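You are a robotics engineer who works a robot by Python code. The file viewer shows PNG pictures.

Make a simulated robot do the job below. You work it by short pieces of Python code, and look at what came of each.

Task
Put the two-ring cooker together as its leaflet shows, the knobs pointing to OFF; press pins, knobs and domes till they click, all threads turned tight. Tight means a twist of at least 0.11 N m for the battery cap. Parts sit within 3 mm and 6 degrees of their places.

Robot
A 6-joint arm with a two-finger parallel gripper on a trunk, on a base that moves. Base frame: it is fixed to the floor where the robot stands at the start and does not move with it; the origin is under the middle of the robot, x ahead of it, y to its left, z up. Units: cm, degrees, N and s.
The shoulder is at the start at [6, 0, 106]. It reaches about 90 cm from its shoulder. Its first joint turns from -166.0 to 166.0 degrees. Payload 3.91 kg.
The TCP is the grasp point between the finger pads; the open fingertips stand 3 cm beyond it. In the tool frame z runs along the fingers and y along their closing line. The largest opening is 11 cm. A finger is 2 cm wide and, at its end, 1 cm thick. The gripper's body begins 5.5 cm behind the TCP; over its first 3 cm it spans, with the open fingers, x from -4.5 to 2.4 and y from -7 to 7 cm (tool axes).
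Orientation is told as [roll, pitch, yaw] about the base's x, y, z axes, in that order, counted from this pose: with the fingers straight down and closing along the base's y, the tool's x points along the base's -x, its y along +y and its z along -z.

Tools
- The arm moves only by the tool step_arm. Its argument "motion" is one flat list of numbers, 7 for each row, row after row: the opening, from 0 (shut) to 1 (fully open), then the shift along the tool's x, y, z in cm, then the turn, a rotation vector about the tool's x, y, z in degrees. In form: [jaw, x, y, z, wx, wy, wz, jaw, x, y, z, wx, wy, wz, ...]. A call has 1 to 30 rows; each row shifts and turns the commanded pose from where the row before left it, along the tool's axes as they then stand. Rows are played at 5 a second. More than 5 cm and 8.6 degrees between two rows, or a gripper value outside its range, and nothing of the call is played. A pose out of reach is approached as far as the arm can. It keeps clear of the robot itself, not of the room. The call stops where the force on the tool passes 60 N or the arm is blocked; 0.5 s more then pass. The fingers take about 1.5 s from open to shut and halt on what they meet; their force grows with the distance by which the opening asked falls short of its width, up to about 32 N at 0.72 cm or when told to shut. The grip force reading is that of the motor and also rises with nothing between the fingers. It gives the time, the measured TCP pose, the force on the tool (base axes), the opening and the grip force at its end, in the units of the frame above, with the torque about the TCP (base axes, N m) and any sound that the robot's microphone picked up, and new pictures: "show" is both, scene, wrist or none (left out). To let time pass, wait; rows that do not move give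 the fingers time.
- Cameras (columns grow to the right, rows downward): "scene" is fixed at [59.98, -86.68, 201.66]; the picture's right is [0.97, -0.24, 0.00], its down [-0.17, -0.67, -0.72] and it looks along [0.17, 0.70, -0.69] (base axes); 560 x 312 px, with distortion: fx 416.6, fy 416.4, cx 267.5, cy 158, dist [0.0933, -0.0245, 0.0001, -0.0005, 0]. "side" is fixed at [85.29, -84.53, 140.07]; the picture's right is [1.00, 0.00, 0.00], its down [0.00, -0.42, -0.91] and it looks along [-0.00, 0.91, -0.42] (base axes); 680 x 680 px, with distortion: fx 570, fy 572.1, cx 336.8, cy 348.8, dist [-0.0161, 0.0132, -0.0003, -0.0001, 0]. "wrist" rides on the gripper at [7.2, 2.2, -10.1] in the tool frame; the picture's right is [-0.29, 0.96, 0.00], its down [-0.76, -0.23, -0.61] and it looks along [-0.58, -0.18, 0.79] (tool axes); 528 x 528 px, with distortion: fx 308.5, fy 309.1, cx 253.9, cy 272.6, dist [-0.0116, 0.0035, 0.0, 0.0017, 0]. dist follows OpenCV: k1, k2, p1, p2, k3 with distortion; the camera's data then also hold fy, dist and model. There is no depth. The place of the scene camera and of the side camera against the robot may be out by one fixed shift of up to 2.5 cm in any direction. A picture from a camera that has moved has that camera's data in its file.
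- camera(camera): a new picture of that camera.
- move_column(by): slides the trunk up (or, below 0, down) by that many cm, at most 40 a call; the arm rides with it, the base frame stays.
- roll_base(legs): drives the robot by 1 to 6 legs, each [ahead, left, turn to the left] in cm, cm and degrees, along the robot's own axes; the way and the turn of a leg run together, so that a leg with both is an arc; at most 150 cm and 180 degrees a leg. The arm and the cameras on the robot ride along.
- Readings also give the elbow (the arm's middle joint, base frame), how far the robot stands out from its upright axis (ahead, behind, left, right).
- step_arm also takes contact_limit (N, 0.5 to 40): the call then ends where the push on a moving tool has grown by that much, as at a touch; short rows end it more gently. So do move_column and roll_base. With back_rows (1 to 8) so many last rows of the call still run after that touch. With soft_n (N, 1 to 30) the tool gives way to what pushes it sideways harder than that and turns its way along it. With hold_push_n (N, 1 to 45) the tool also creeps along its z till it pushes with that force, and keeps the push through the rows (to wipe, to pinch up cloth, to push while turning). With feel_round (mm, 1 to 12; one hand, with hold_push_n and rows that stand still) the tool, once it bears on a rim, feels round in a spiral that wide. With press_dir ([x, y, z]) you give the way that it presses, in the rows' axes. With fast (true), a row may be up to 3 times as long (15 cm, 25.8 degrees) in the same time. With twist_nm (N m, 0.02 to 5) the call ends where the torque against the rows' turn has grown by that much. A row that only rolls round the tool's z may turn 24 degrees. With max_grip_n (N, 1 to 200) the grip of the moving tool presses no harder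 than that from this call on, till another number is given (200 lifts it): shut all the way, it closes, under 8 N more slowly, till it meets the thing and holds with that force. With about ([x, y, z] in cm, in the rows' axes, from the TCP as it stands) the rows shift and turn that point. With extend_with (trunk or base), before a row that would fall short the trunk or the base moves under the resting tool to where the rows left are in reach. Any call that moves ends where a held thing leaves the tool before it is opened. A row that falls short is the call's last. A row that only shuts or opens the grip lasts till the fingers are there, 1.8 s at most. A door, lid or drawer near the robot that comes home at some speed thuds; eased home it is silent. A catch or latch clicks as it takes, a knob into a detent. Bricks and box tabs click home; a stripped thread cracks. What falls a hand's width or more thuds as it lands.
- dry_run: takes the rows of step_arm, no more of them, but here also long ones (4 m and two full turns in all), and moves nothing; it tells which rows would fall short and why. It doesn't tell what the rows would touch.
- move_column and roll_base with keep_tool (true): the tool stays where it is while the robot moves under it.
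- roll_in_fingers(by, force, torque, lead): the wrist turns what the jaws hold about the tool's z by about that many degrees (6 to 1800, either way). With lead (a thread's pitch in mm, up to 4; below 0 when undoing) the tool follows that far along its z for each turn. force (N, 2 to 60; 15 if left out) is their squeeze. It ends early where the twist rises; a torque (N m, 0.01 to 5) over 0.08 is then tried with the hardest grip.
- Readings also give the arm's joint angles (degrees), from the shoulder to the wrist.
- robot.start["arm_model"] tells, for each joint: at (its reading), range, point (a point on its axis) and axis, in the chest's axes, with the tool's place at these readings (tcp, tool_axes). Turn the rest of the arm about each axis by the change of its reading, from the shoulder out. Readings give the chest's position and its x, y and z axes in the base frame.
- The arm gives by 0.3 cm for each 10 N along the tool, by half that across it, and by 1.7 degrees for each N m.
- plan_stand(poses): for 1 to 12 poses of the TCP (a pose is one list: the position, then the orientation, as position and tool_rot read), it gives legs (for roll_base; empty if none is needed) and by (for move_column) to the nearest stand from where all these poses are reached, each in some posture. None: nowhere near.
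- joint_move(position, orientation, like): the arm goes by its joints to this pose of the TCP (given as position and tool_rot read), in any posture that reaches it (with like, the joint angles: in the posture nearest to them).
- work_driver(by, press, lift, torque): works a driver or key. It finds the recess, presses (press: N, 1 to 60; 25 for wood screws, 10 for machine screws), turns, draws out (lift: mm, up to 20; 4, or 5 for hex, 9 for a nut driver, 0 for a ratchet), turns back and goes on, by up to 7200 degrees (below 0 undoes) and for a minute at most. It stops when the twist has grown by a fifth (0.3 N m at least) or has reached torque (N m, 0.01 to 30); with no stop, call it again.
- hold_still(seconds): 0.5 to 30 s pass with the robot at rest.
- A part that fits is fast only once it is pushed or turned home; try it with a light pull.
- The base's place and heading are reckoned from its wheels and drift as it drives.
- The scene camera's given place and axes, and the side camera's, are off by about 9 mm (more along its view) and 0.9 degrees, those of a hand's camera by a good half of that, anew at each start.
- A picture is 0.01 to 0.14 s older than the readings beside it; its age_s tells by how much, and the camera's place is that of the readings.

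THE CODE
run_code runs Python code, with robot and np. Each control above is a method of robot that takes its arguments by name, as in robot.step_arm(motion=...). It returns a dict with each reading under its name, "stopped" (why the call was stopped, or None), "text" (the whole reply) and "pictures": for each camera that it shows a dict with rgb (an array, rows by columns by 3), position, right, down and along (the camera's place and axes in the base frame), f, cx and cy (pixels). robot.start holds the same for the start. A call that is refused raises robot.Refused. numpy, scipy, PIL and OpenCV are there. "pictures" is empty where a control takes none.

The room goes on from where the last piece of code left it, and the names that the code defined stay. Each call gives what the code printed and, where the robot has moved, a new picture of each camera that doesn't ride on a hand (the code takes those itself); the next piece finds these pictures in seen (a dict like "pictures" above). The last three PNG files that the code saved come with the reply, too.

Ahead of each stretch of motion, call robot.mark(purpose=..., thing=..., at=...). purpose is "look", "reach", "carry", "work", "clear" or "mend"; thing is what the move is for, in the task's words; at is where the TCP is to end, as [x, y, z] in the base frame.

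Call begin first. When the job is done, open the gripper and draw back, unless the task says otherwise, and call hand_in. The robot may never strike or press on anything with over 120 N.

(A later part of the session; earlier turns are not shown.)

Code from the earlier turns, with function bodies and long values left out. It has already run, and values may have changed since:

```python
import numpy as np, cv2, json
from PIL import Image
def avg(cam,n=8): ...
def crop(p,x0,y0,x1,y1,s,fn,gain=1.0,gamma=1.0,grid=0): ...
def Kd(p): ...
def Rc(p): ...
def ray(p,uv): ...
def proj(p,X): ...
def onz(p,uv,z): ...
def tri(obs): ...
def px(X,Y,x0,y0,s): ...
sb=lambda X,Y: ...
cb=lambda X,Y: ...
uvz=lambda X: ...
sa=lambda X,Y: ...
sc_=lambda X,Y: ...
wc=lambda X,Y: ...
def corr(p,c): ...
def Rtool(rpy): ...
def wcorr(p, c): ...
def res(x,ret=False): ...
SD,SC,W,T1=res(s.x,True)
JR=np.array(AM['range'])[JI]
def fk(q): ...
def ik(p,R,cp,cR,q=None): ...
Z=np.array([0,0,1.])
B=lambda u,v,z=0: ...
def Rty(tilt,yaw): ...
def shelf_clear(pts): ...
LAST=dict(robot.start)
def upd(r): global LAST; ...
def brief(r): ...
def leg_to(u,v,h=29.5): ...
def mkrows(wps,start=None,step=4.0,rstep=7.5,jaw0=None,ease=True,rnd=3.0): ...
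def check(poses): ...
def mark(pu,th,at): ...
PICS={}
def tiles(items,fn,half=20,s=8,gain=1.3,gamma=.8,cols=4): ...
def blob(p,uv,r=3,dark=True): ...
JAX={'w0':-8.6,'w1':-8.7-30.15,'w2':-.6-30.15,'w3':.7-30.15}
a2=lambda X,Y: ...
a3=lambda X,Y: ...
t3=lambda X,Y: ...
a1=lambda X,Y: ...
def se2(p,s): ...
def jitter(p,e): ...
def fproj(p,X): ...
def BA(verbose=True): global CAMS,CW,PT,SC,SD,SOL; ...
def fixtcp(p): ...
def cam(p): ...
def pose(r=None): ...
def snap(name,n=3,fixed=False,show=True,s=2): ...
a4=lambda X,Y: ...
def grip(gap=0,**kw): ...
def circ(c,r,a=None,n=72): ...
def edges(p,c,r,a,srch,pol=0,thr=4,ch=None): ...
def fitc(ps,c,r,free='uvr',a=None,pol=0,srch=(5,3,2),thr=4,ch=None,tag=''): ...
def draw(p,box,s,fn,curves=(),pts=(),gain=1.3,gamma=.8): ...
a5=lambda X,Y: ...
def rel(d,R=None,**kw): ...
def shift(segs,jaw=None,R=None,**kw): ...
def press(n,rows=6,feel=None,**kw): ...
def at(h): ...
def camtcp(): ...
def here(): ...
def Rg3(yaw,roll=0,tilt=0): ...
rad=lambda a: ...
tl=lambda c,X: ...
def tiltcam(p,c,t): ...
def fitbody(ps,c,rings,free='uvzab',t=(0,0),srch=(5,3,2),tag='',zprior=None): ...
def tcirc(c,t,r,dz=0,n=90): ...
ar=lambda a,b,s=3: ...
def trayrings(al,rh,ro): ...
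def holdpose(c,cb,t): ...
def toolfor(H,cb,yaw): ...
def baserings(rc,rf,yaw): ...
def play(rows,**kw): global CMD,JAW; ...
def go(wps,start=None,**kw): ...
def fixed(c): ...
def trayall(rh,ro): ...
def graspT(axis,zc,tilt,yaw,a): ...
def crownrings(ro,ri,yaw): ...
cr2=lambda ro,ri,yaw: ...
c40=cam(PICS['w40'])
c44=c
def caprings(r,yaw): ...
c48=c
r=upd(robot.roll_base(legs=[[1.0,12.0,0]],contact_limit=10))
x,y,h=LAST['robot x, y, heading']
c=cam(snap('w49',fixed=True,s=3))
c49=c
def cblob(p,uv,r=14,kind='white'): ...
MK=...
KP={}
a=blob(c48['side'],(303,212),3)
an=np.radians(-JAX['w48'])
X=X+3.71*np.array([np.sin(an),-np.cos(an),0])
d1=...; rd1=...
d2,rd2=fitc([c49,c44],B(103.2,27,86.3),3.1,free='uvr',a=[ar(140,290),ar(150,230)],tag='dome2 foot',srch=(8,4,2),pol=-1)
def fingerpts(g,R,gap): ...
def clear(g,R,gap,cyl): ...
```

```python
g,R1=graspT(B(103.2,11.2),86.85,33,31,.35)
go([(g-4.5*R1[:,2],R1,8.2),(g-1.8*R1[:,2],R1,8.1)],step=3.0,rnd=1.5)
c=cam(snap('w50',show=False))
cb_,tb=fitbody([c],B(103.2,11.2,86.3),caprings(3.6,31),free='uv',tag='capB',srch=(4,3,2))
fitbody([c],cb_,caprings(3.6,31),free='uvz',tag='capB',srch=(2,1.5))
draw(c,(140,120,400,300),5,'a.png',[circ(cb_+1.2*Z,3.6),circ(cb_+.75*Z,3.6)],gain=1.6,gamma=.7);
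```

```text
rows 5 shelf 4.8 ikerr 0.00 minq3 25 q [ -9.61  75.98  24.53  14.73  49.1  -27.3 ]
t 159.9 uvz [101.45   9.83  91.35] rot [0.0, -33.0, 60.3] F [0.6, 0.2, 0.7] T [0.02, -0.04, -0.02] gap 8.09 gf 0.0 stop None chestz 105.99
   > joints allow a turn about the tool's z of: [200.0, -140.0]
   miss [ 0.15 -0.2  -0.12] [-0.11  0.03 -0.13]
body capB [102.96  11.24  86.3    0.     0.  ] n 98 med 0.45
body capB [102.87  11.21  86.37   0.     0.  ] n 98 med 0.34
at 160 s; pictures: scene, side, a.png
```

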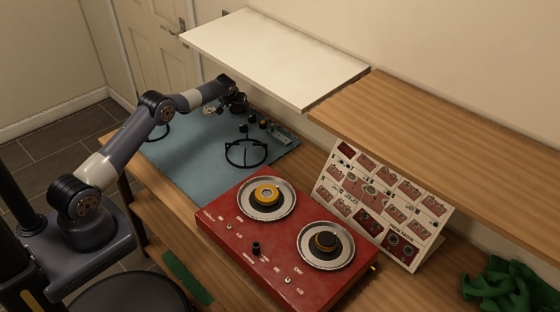

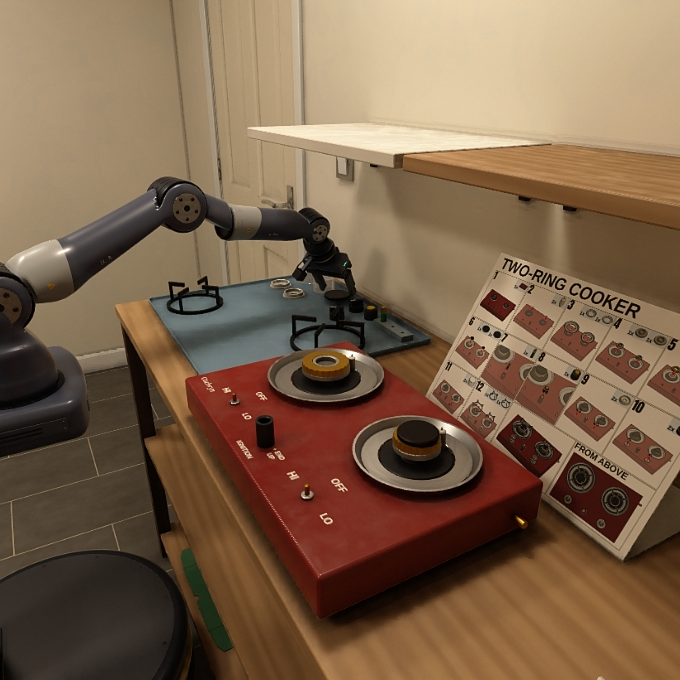

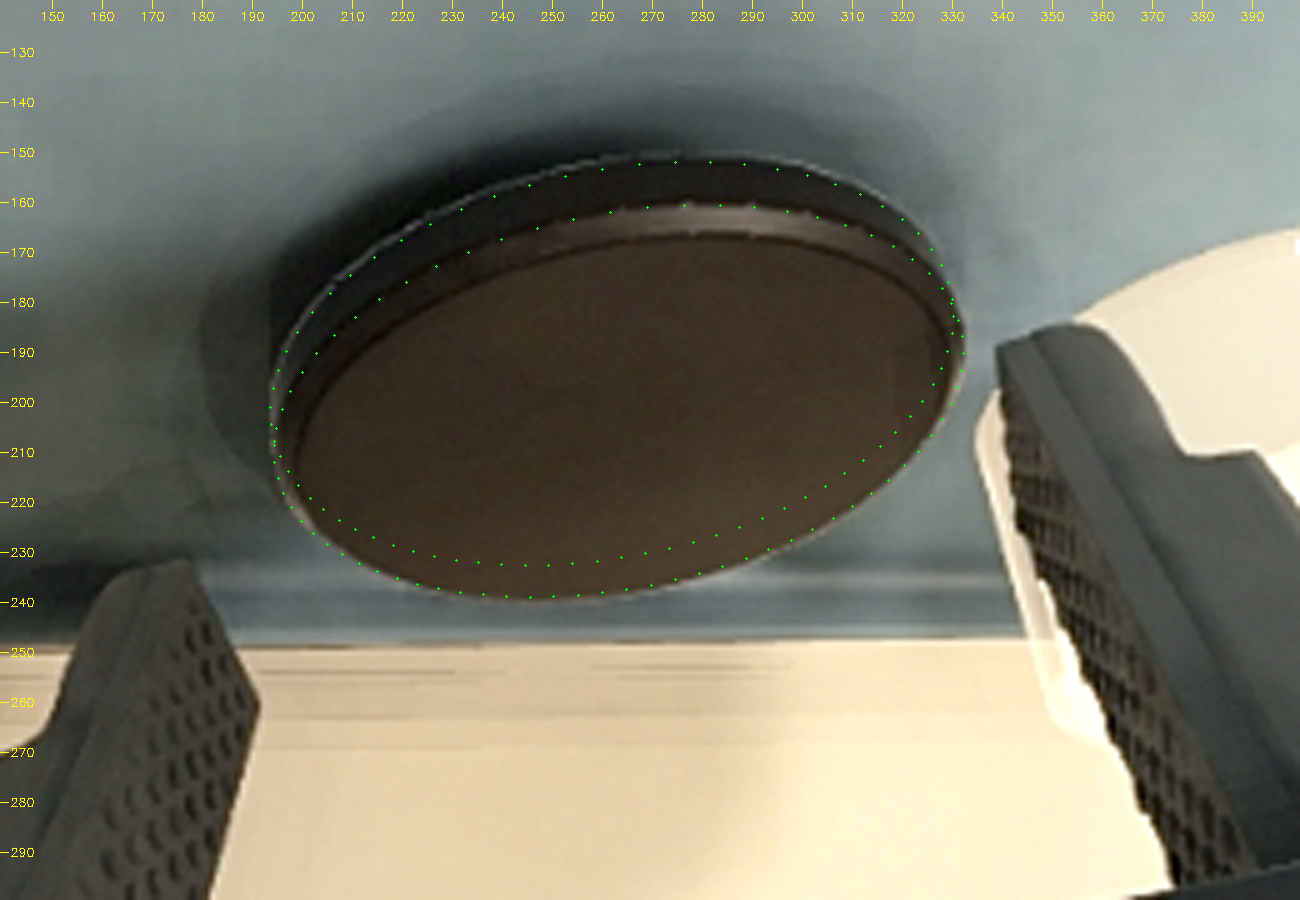

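```python
g,R1=graspT(B(102.93,11.18),86.8,33,31,.28)
go([(g,R1,8.0)],step=1.0,contact_limit=6)
grip(0,max_grip_n=22)
cG=cam(snap('w51',show=False))
cb_,tb=fitbody([cG],B(102.93,11.2,86.3),caprings(3.6,31),free='uv',tag='gripped',srch=(3,2,1.5)); H=holdpose(cG,cb_,(0,0)); print(H[0])
cb_,tb=fitbody([cG],cb_,caprings(3.6,31),free='uvz',tag='gripped',srch=(2,1.5)); H=holdpose(cG,cb_,(0,0)); print(H[0])
draw(cG,(160,120,360,300),5,'a.png',[circ(cb_+1.2*Z,3.6),circ(cb_+.75*Z,3.6)],gain=2,gamma=.7)
BL_=B(73.0,-39.6)
mark('carry','burner cap',toolfor(H,BL_+96.4*Z,-56)[0])
go([toolfor(H,cb_+B(-1.6,-1.0,4.3),0),toolfor(H,B(90,2,95),-16),toolfor(H,B(77,-24,99.5),-44),toolfor(H,BL_+B(0,.8,99.4),-56),toolfor(H,BL_+B(0,0,97.8),-56)],rnd=2,step=4.2)
c=cam(snap('w52',fixed=True,show=False)); sd,scn=fixed(c)
cb_=c['tcp']+c['R']@H[0]; print(uvz(cb_))
ty,_=fitbody([c],BL_+93.35*Z,trayall(5.88,9.81),free='uvz',tag='drip',srch=(5,3,2))
bb,_=fitbody([c],BL_+94.1*Z,[(0,4.0,1.2,ar(85,220),-1,[1,1,1])],free='uv',tag='base',srch=(4,3,2))
draw(c,(160,80,360,280),5,'c.png',[circ(cb_+1.2*Z,3.6),circ(cb_+.75*Z,3.6),circ(bb+1.2*Z,4.0)],gain=1.5)
draw(sd,(280,320,380,400),10,'b.png',[circ(BL_+99*Z,3.6),circ(BL_+97.1*Z,3.95)]);
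```

```text
rows 3 shelf 9.5 ikerr 0.00 minq3 21 q [ -9.97  79.1   20.77  14.36  49.61 -26.64]
t 161.1 uvz [101.88  10.46  89.96] rot [0.0, -33.0, 60.3] F [-0.1, 0.3, 0.7] T [-0.01, 0.02, 0.05] gap 8.09 gf 0.1 stop None chestz 105.99
   > joints allow a turn about the tool's z of: [200.0, -140.0]
   miss [-0.1  -0.13  0.06] [-0.07  0.04 -0.13]
t 161.8 uvz [101.9   10.46  89.95] rot [0.2, -33.1, 60.5] F [-0.8, -0.7, 0.4] T [0.02, -0.01, 0.01] gap 7.13 gf 21.5 stop None chestz 106.0
   > mean force: [-0.32, -0.11, -0.13]
   > joints allow a turn about the tool's z of: [200.0, -140.0]
body gripped [103.01  11.09  86.3    0.     0.  ] n 95 med 0.85
[ 0.87 -0.05  3.65]
body gripped [102.82  11.02  86.44   0.     0.  ] n 95 med 0.35
[ 0.95 -0.02  3.43]
rows 17 shelf 5.0 ikerr 0.00 minq3 25 q [ 37.25  33.33  87.19  13.74  27.71 -21.79]
t 166.2 uvz [ 72.12 -39.34 101.2 ] rot [0.2, -33.1, 4.6] F [-0.6, 0.2, -2.2] T [-0.02, 0.04, 0.02] gap 7.13 gf 21.1 stop None chestz 105.99
   > joints allow a turn about the tool's z of: [190.0, -150.0]
   miss [ 0.06 -0.18 -0.05] [-0.04 -0.15  0.25]
[ 73.05 -39.76  97.71]
body drip [ 72.9  -39.61  93.4    0.     0.  ] n 180 med 0.43
body base [ 72.83 -39.72  94.1    0.     0.  ] n 45 med 0.21
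at 166 s; pictures: scene, side, a.png, c.png, b.png
```

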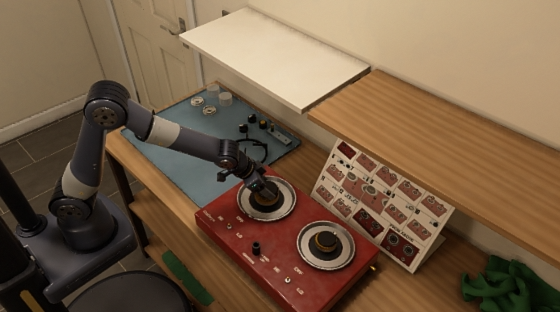

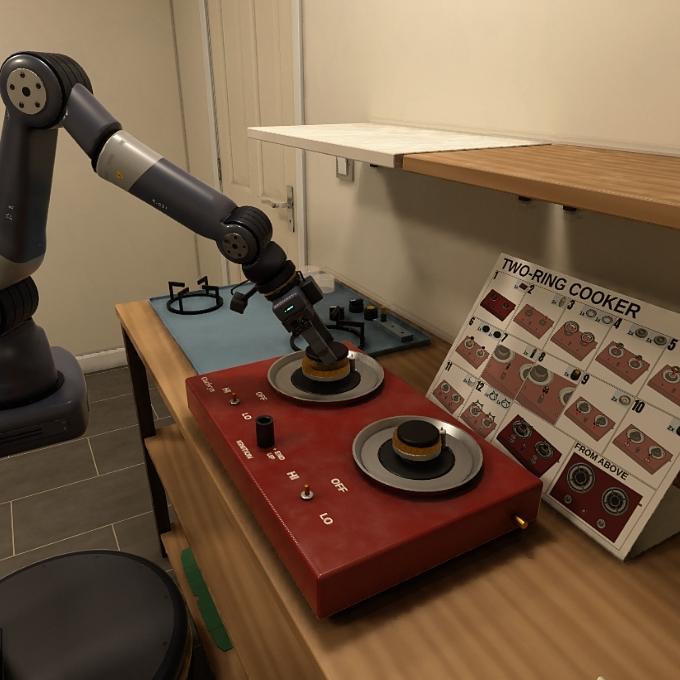

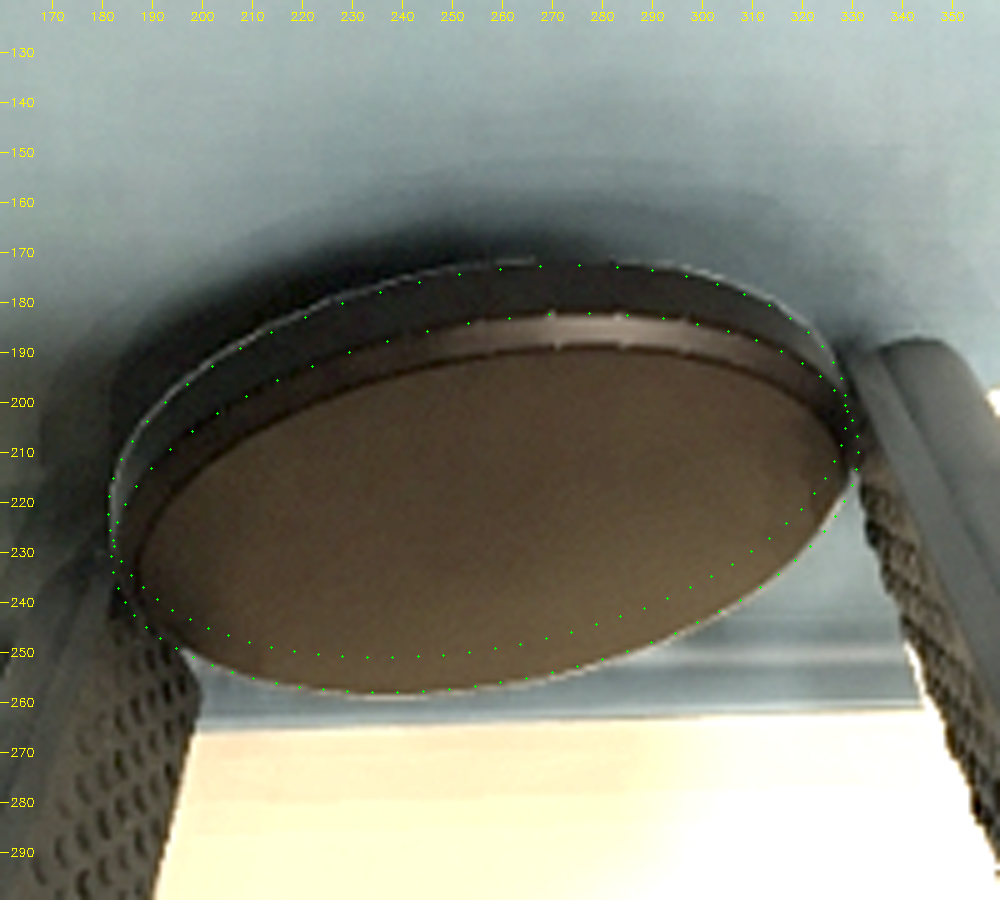

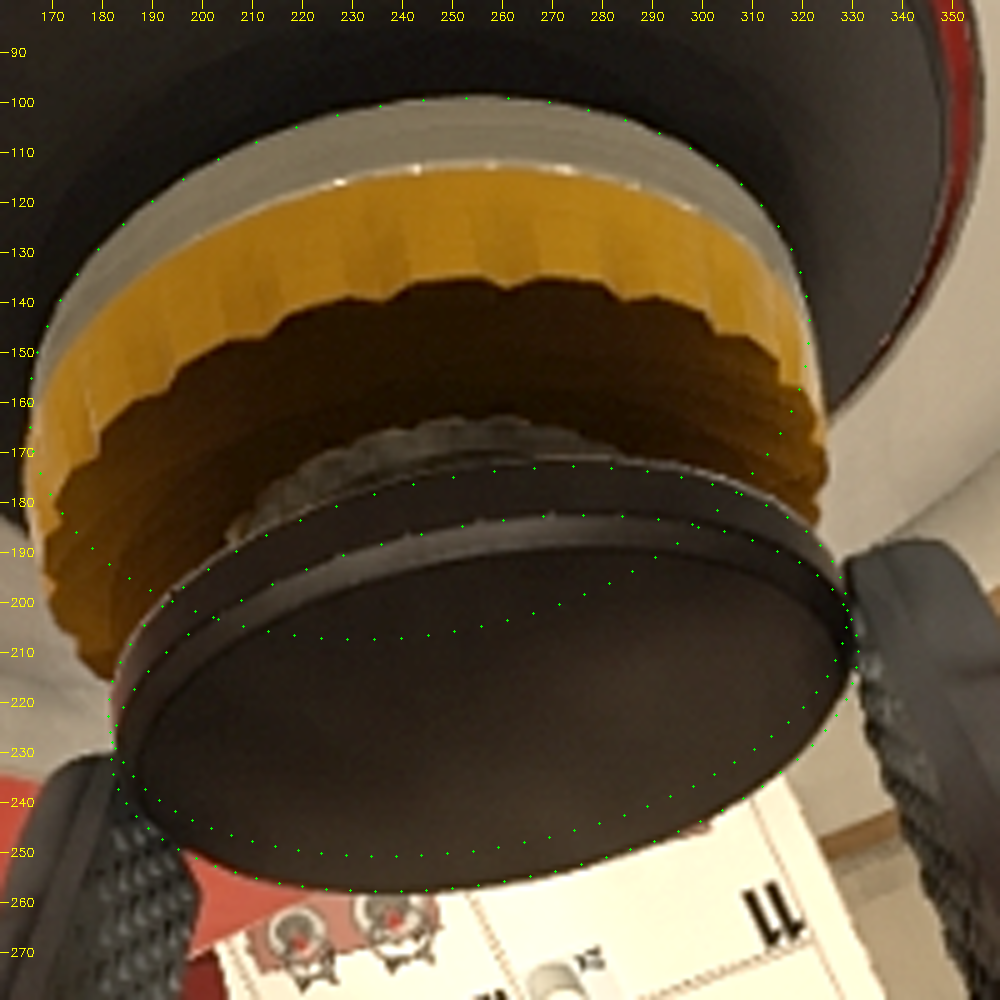

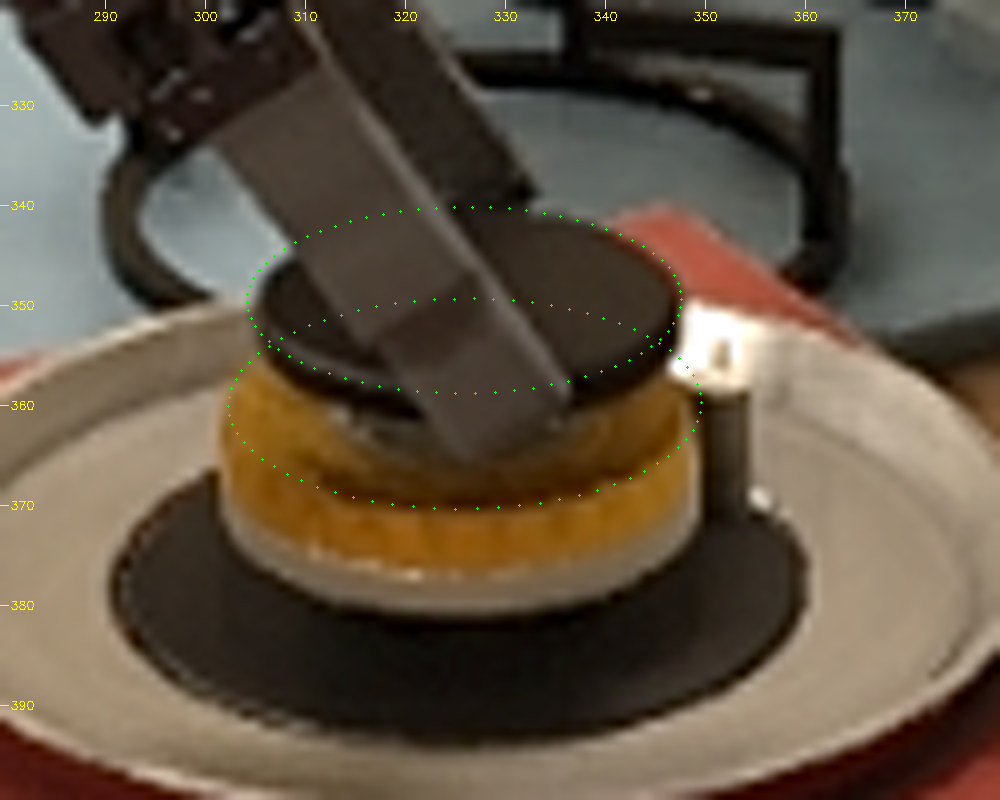

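```python
mark('carry','big black cap',list(here()[0]+B(-.19,.05,-1.65)))
r=shift([(B(-.19,.05,-.15),1),(B(0,0,-1.5),5)],contact_limit=3)
print(r.get('stopped'), r.get('force'))
print(at(H[0]))
p=snap('w53')
```

```text
t 167.9 uvz [ 71.93 -39.17 100.1 ] rot [-0.1, -33.1, 4.7] F [0.8, -1.0, -1.1] T [-0.03, -0.02, -0.01] gap 7.13 gf 21.5 stop stopped in row 6: the force on the tool changed by as much as was asked; the commanded pose now lies on the row's line, as far along as the tool got chestz 105.99
   > joints allow a turn about the tool's z of: [190.0, -150.0]
   > stopped in row 6: the force on the tool changed by as much as was asked; the commanded pose now lies on the row's line, as far along as the tool got
stopped in row 6: the force on the tool changed by as much as was asked; the commanded pose now lies on the row's line, as far along as the tool got None
[ 72.87 -39.61  96.75]
at 168 s; pictures: scene, side, w.png
```

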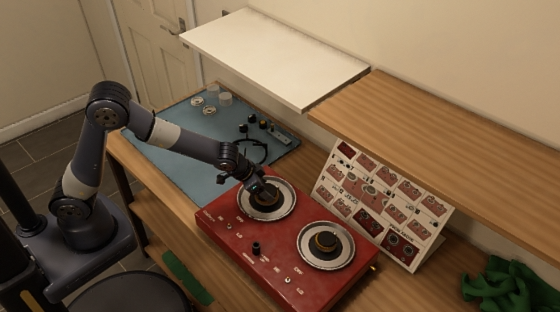

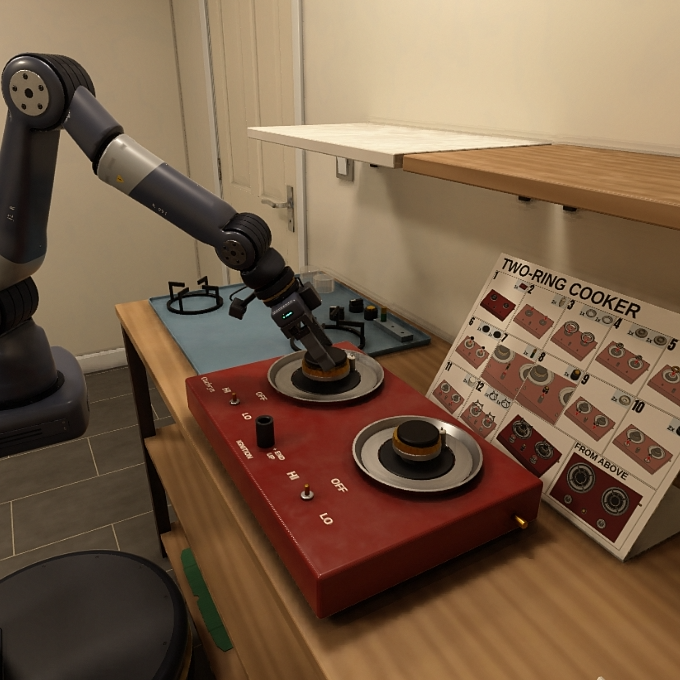

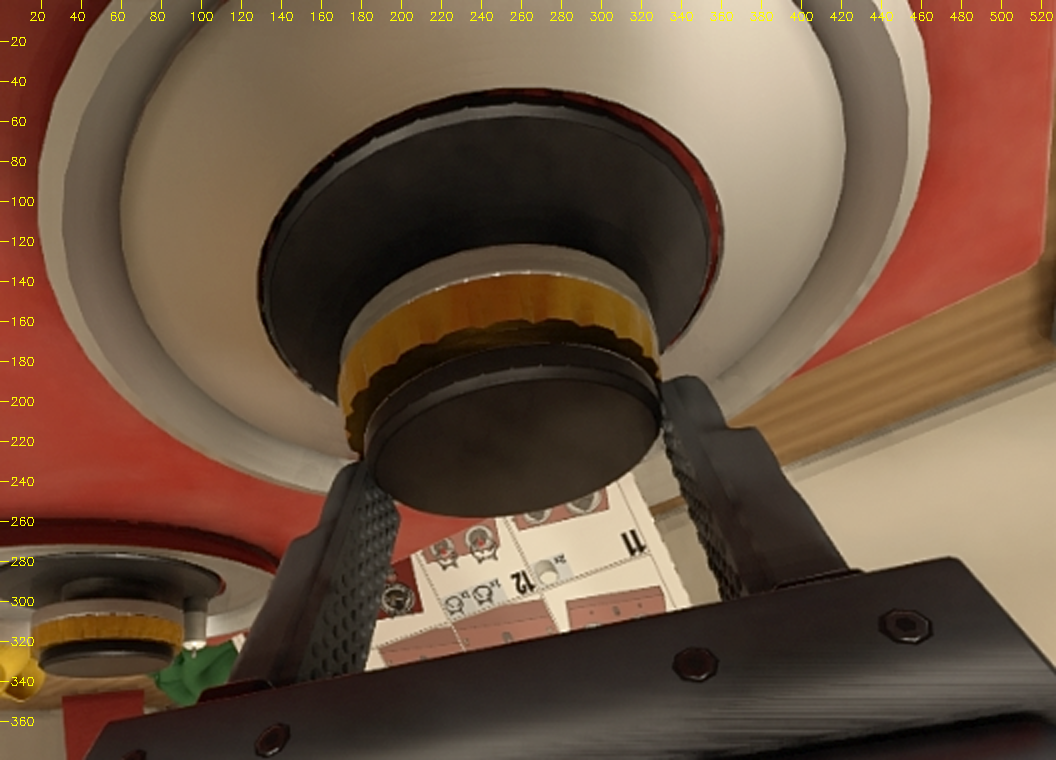

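```python
mark('clear','big black cap',list(here()[0]))
r=grip(8.4)
p=snap('w54')
```

```text
t 168.5 uvz [ 71.74 -39.13 100.15] rot [0.0, -33.0, 4.8] F [-0.3, -1.1, -0.2] T [0.04, 0.0, 0.0] gap 8.4 gf 0.2 stop None chestz 105.99
   > mean force: [-0.14, 0.08, -0.37]
   > joints allow a turn about the tool's z of: [190.0, -150.0]
at 168 s; pictures: scene, side, w.png
```

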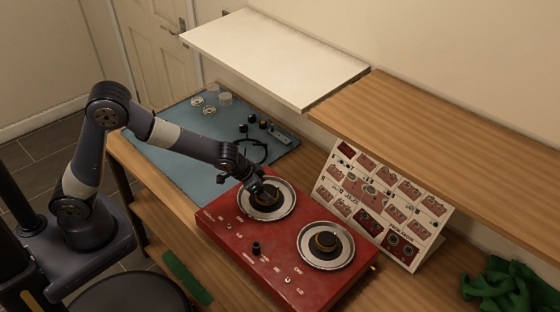

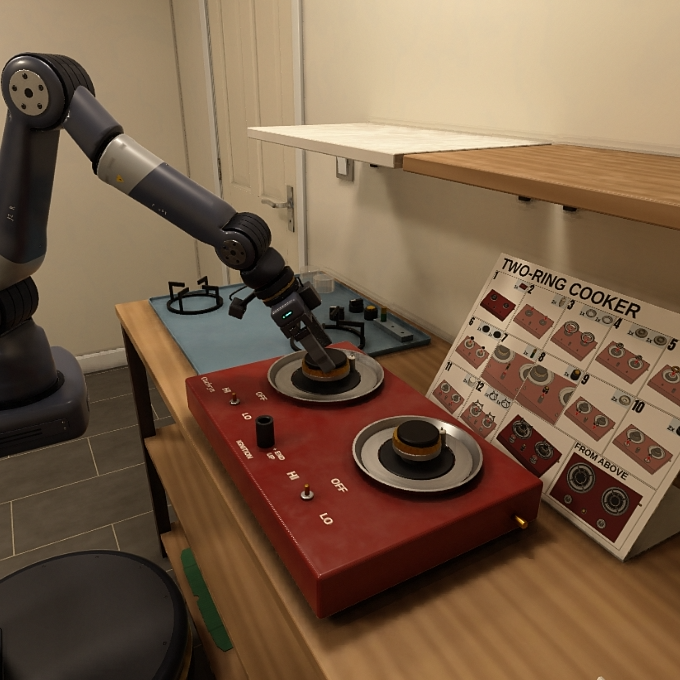

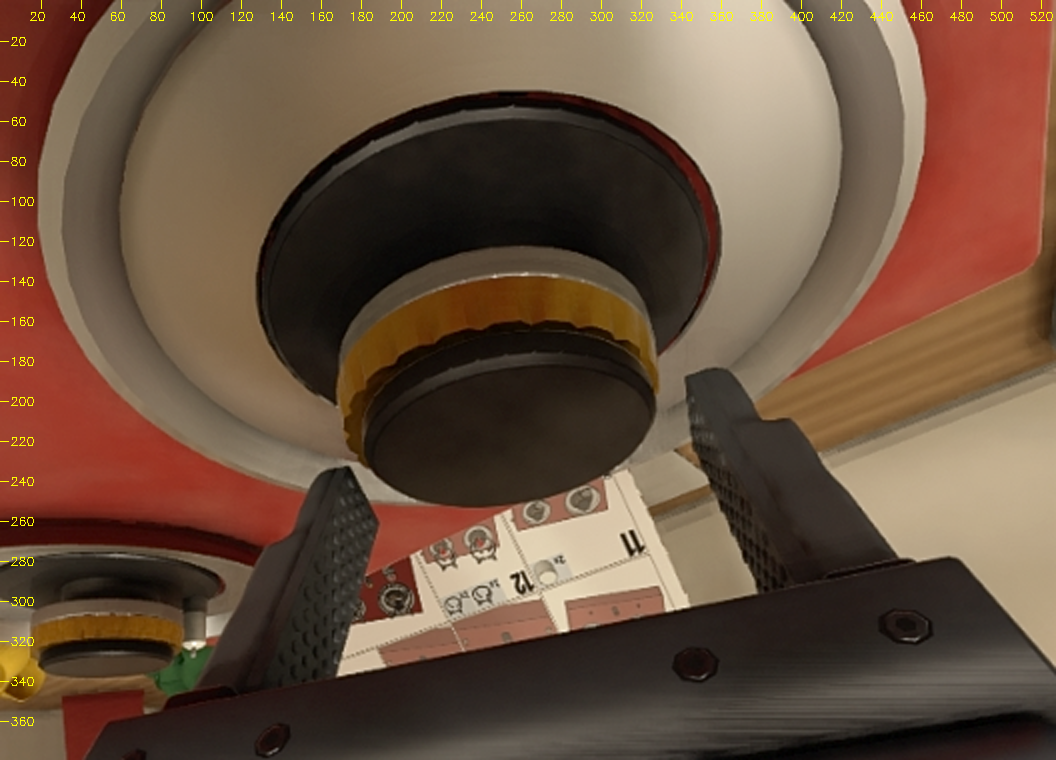

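```python
print(list(PICS.keys()))
for k in PICS:
    try:
        p=cam(PICS[k]) if k[0]=='w' else PICS[k]
        X=B(103.5,-10.6,90); d=(X-p['position'])@p['along']
        q=fproj(p,X)[0]
        if d>0 and 0<q[0]<528 and 0<q[1]<330: print(k,round(d,1),q.round())
    except Exception as e: print(k,'err',e)
```

```text
['w1', 'w0', 'w2', 'w3', 'w4', 'w5', 'w6', 'w7', 'w8', 'w9', 'w10', 'w11', 'w12', 'w13', 'w14', 'w15', 'w16', 'w17', 'w18', 'w19', 'w20', 'w21', 'w22', 'w23', 'w24', 'w25', 'w26', 'w27', 'w28', 'w29', 'w30', 'w31', 'w32', 'w33', 'w34', 'w35', 'w36', 'w37', 'w38', 'w39', 'w40', 'w41', 'w42', 'w43', 'w44', 'w45', 'w46', 'w47', 'w48', 'w49', 'w50', 'w51', 'w52', 'w53', 'w54']
w2 36.0 [352. 215.]
w3 18.3 [414. 167.]
w4 13.3 [437. 211.]
w9 16.7 [328. 205.]
w10 14.0 [345. 230.]
w22 47.2 [ 15. 253.]
w23 45.6 [  7. 258.]
w24 46.5 [ 20. 252.]
w48 25.4 [155. 246.]
at 168 s; pictures: none, as the robot has not moved
```

```python
a=crop(PICS['w9'],220,130,430,300,4,'a.png',1.3,.7,10)
b=crop(PICS['w48'],100,170,310,340,4,'b.png',1.3,.7,10)
sd,sc=fixed(snap('w54',fixed=True,show=False))
c=crop(sd,425,250,680,570,4,'c.png',1.2,.9,10)
print(JR)
```

```text
[[-164.  164.]
 [ -84.  118.]
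 [   2.  152.]
 [-164.  164.]
 [-115.  115.]
 [-172.  172.]]
at 168 s; pictures: a.png, b.png, c.png
```

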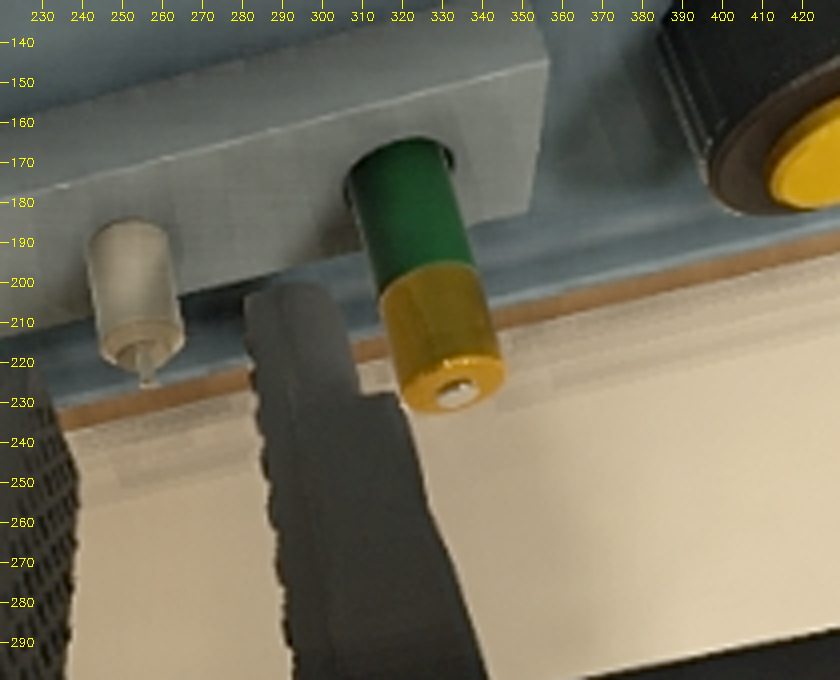

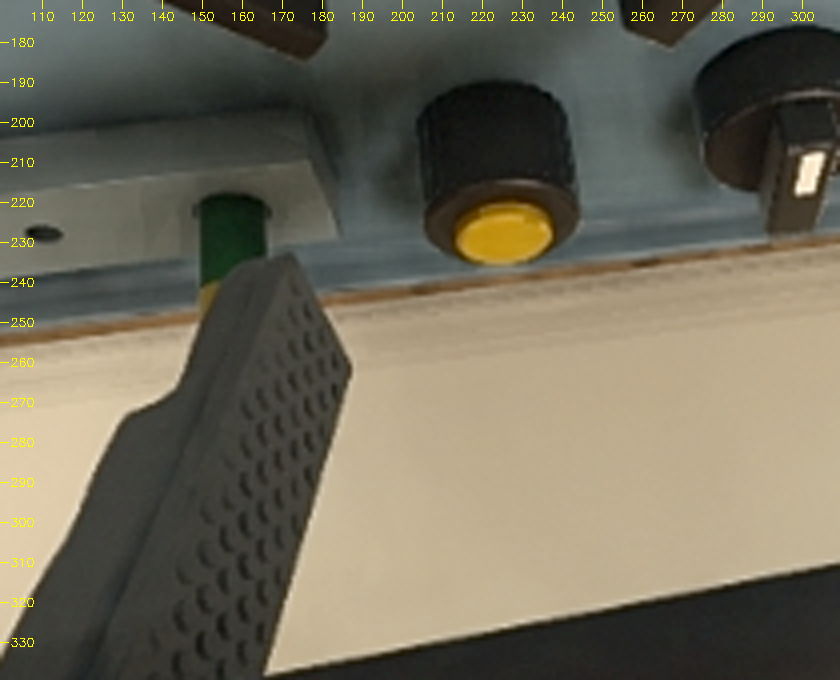

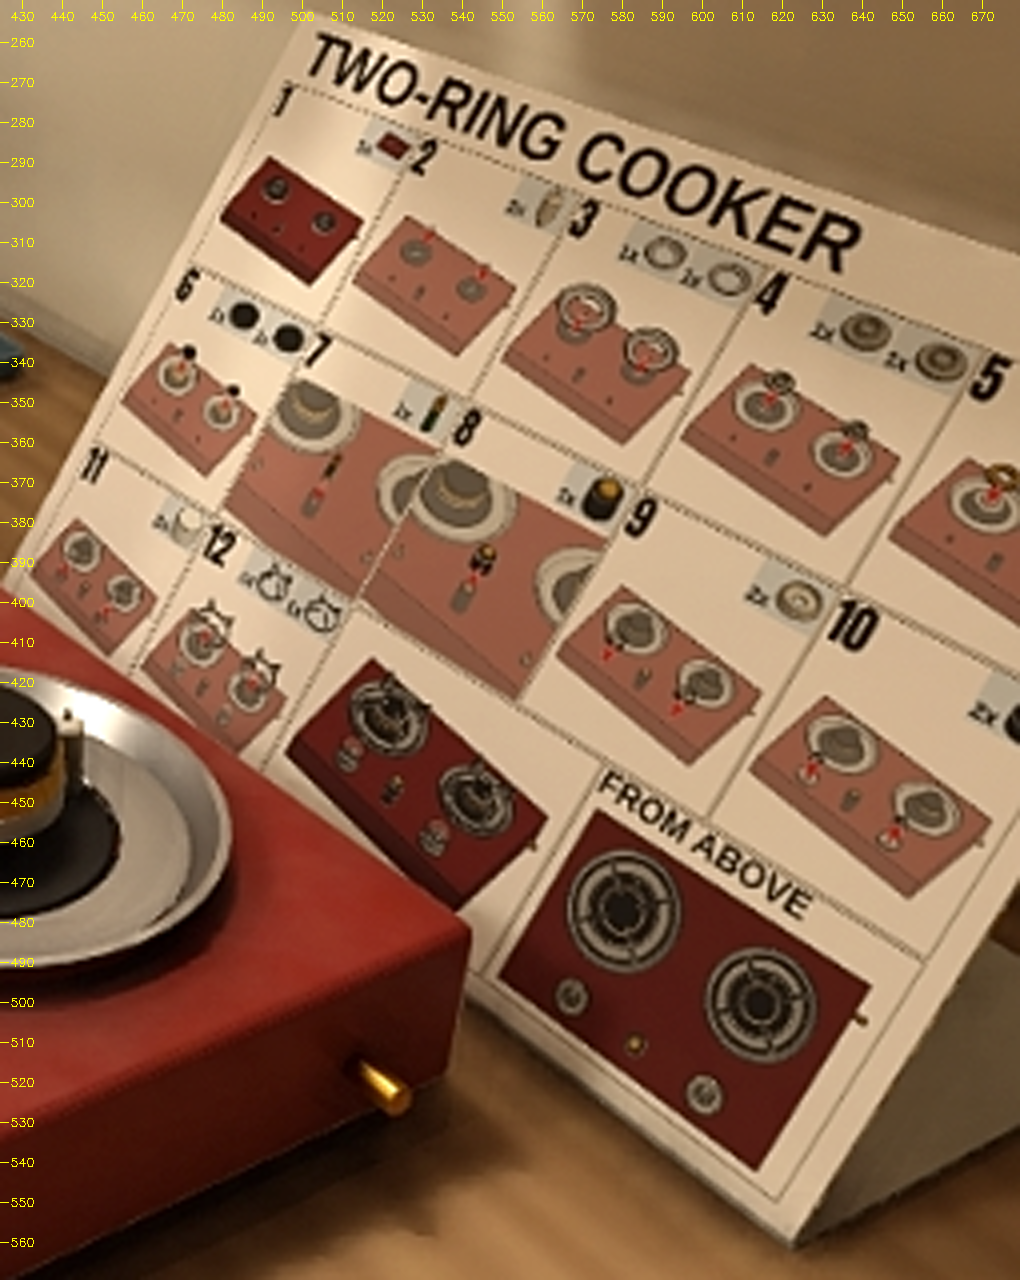

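```python
CMD=here()
bat=B(103.5,-10.6,91.1)
g,R=graspT(bat,89.6,29,-2,.25); print(uvz(g))
pre=g-R[:,2]*2.6
wps=[(CMD[0]+B(-.5,.3,3.2),None,8.4),(B(84,-24,100.5),Rg3(-12,0,31),5),(pre+B(-2.5,-1,1.6),R,3.4),(pre,R,3.4)]
go(wps,dry=True); print(check([(g,R)]))
mark('reach','battery',list(g))
r=go(wps)
p=snap('w55',fixed=True)
```

```text
[102.64 -10.57  92.69]
rows 13 shelf 3.5 ikerr 0.00 minq3 29 q [ 2.76 70.21 28.83 -0.04 51.94  0.  ]
(np.float64(7.670695612960207), np.float64(4.611695879539941e-14), np.float64(23.201173341851884), array([ 2.76, 74.94, 23.2 , -0.04, 52.84,  0.  ]))
rows 13 shelf 3.5 ikerr 0.00 minq3 29 q [ 2.76 70.21 28.83 -0.04 51.94  0.  ]
t 172.2 uvz [101.68 -10.85  95.29] rot [0.6, -29.0, 27.1] F [-0.3, 0.2, -0.7] T [0.01, 0.0, 0.01] gap 3.33 gf 0.0 stop None chestz 106.03
   > joints allow a turn about the tool's z of: [170.0, -170.0]
   miss [ 0.28 -0.26  0.27] [ 0.48  0.22 -0.16]
at 172 s; pictures: scene, side, w.png
```

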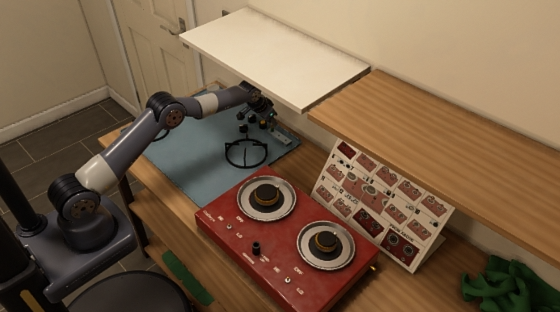

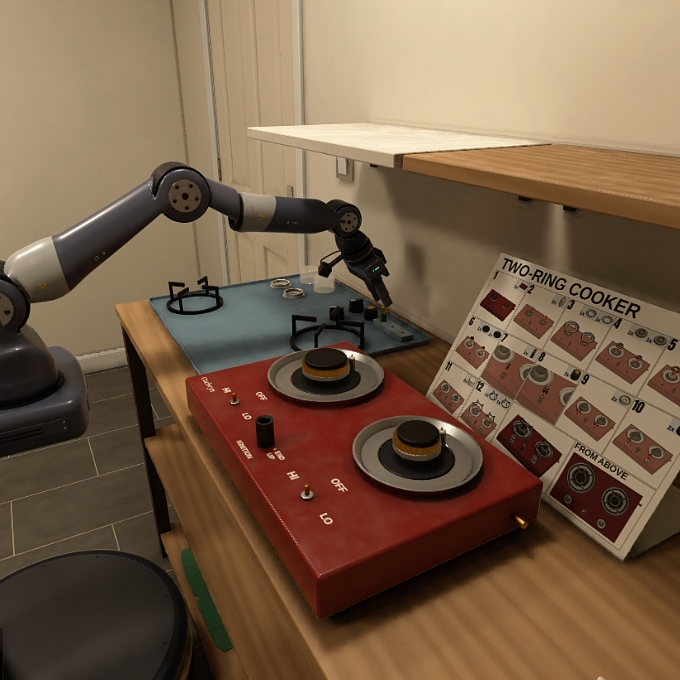

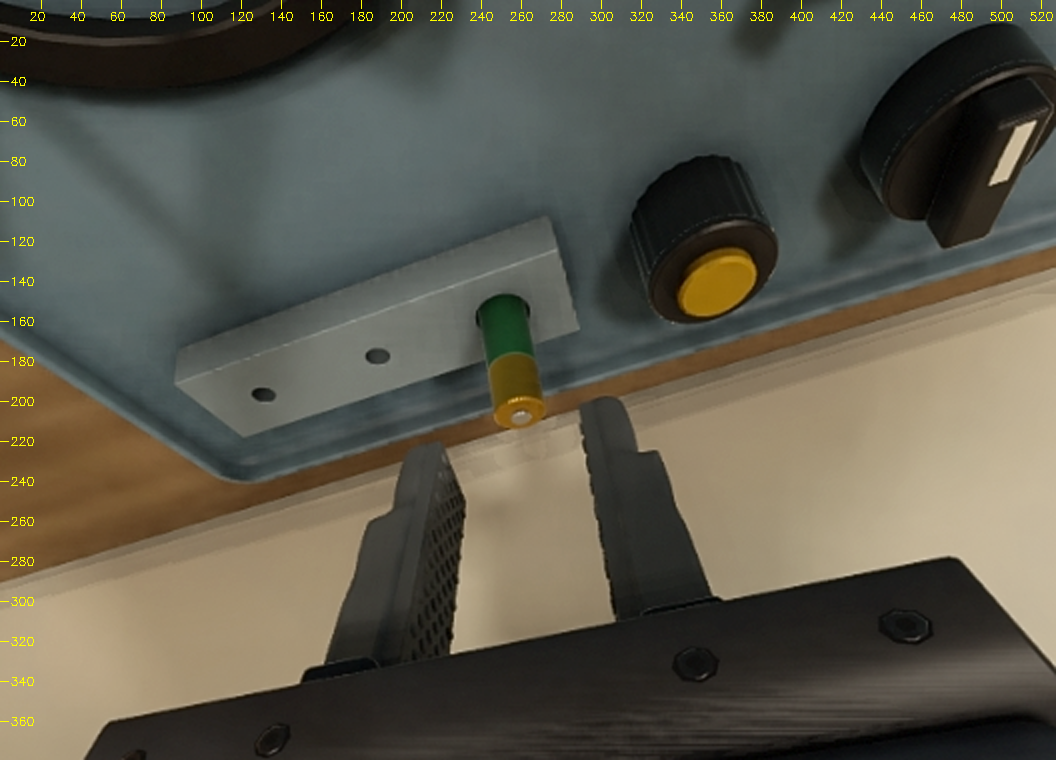

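```python
c55=cam(p); sd,sc=fixed(p)
draw(c55,(220,130,300,230),9,'a.png',[circ(B(103.5,-10.6,91.1),.71),circ(B(103.5,-10.6,87.7),.8)])
draw(sd,(280,335,380,410),9,'b.png',[circ(B(72.9,-39.65,97.6),3.6)])
print(uvz(onz(c55,np.array([259.5,205.3]),91.1)),uvz(onz(c55,np.array([251,156.]),87.7)))
```

```text
[103.34 -10.58  91.1 ] [103.28 -10.55  87.7 ]
at 172 s; pictures: a.png, b.png
```

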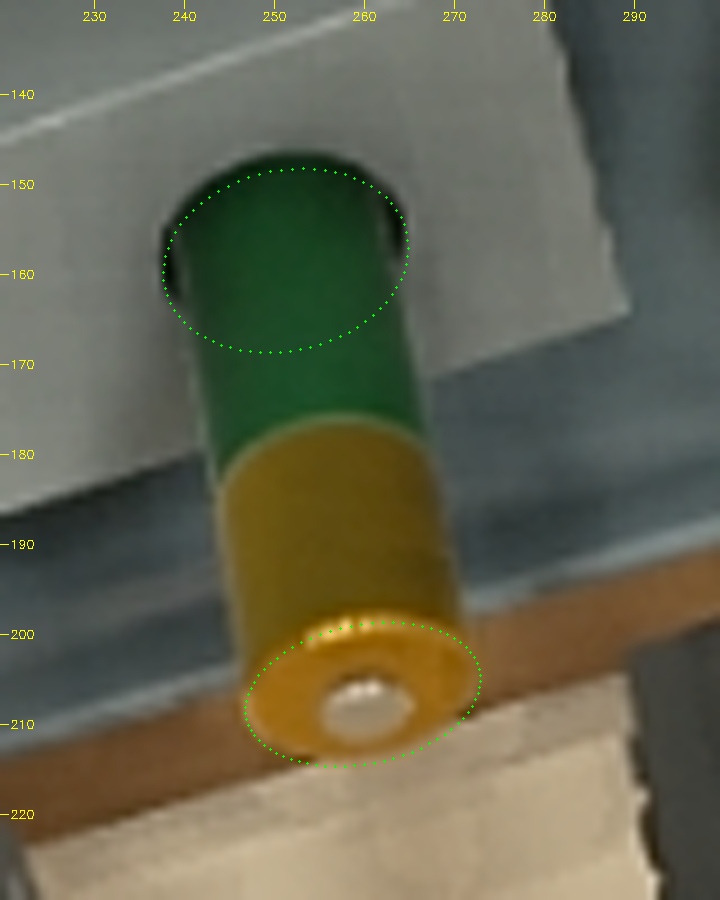

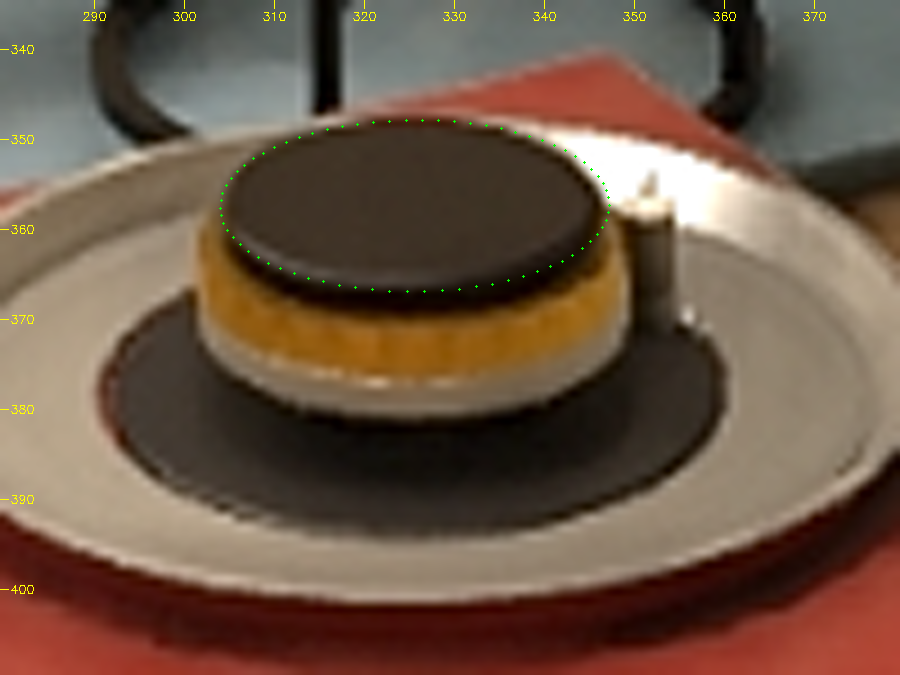

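```python
bat=B(103.35,-10.58,91.1)
g,R=graspT(bat,89.6,29,-2,.3)
d=g-here()[0]; print(uvz(d))
r=shift([(d*.6,1),(d*.4,1)],jaw=2.6)
p=snap('w56',show=False); c56=cam(p)
ct,_=fitc([c55,c56],bat,.69,'uvzr',tag='top')
print(tl(c56,ct), uvz(g))
draw(c56,(200,130,330,270),7,'a.png',[circ(ct,_)])
```

```text
[ 0.78  0.24 -2.55]
t 173.0 uvz [102.37 -10.51  92.62] rot [0.6, -29.0, 27.1] F [-0.4, 0.3, -0.1] T [-0.01, 0.01, -0.01] gap 2.65 gf 0.1 stop None chestz 106.03
   > joints allow a turn about the tool's z of: [170.0, -170.0]
fit top [103.06 -10.5   91.38   0.68] n 232 med 0.49
[ 0.13 -0.01  1.2 ] [102.44 -10.55  92.69]
at 173 s; pictures: scene, side, a.png
```

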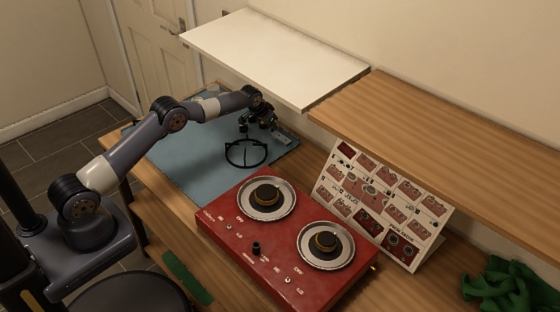

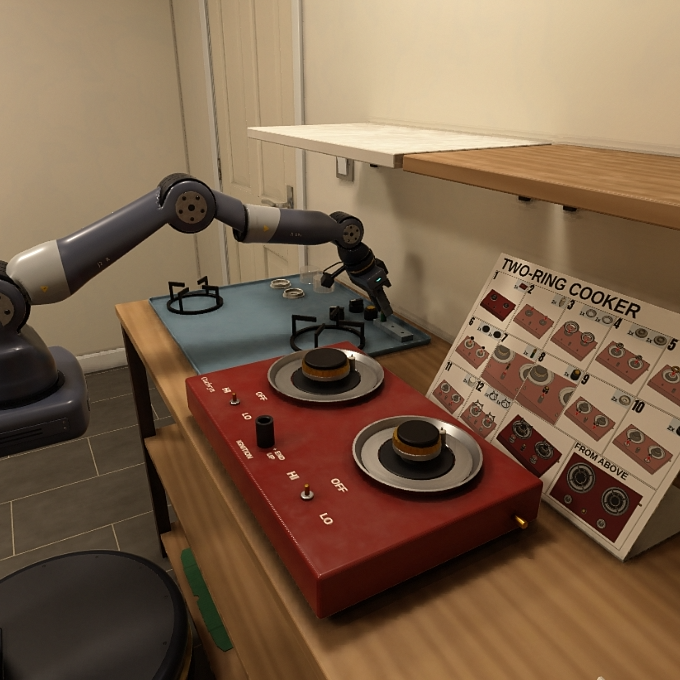

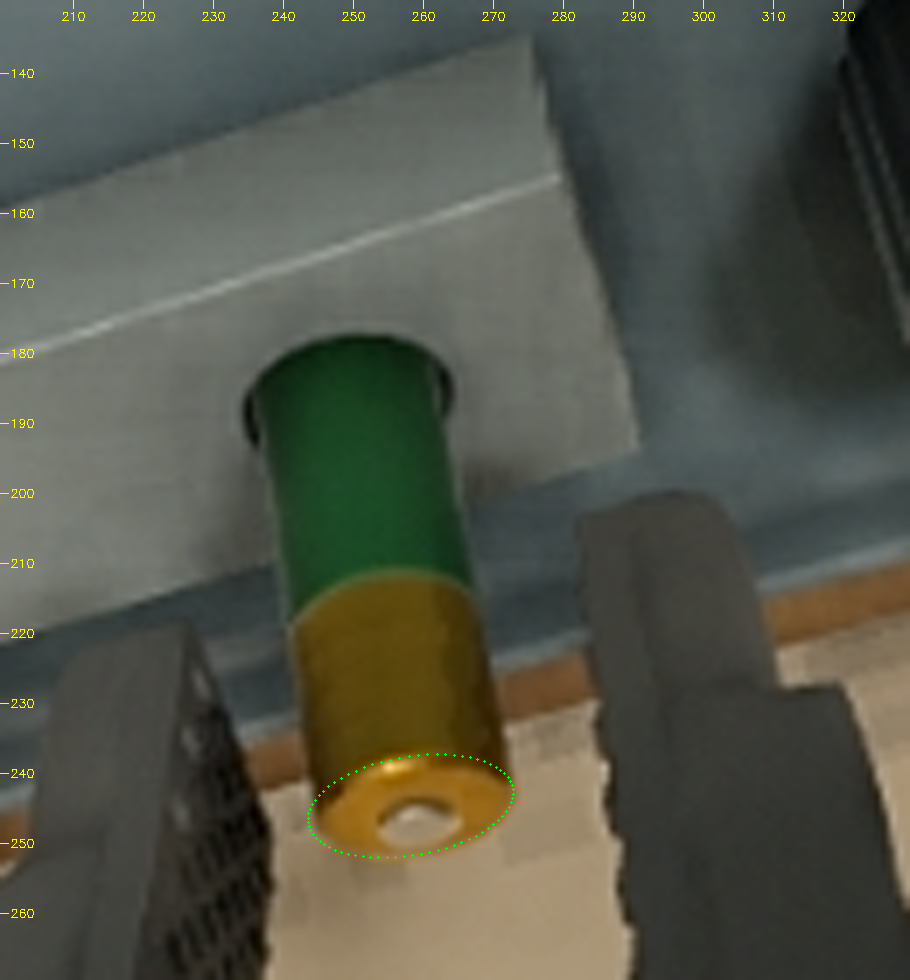

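```python
r=grip(0,max_grip_n=25)
p=snap('w57',show=False); c57=cam(p)
mark('carry','battery',list(B(56.8,-52.16,100)))
r=shift([(B(0,0,.8),1),(B(0,0,1.8),1)])
p=snap('w58',show=False,fixed=True); c58=cam(p)
a=crop(c57,200,130,330,270,5,'a.png',1.3,.8,10); b=crop(c58,200,130,330,270,5,'a.png',1.3,.8,10)
Image.fromarray(np.hstack([a,b])).save('a.png')
```

```text
t 174.0 uvz [102.25 -10.42  92.72] rot [0.2, -29.1, 27.3] F [-0.2, -1.1, 0.4] T [0.02, -0.01, 0.01] gap 1.29 gf 21.5 stop None chestz 106.03
   > mean force: [0.04, 0.03, -0.08]
   > joints allow a turn about the tool's z of: [170.0, -170.0]
t 174.8 uvz [102.44 -10.37  95.07] rot [0.2, -29.1, 27.3] F [0.0, 0.0, -0.9] T [-0.02, -0.01, 0.02] gap 1.29 gf 21.7 stop None chestz 106.03
   > joints allow a turn about the tool's z of: [170.0, -170.0]
at 175 s; pictures: scene, side, a.png
```

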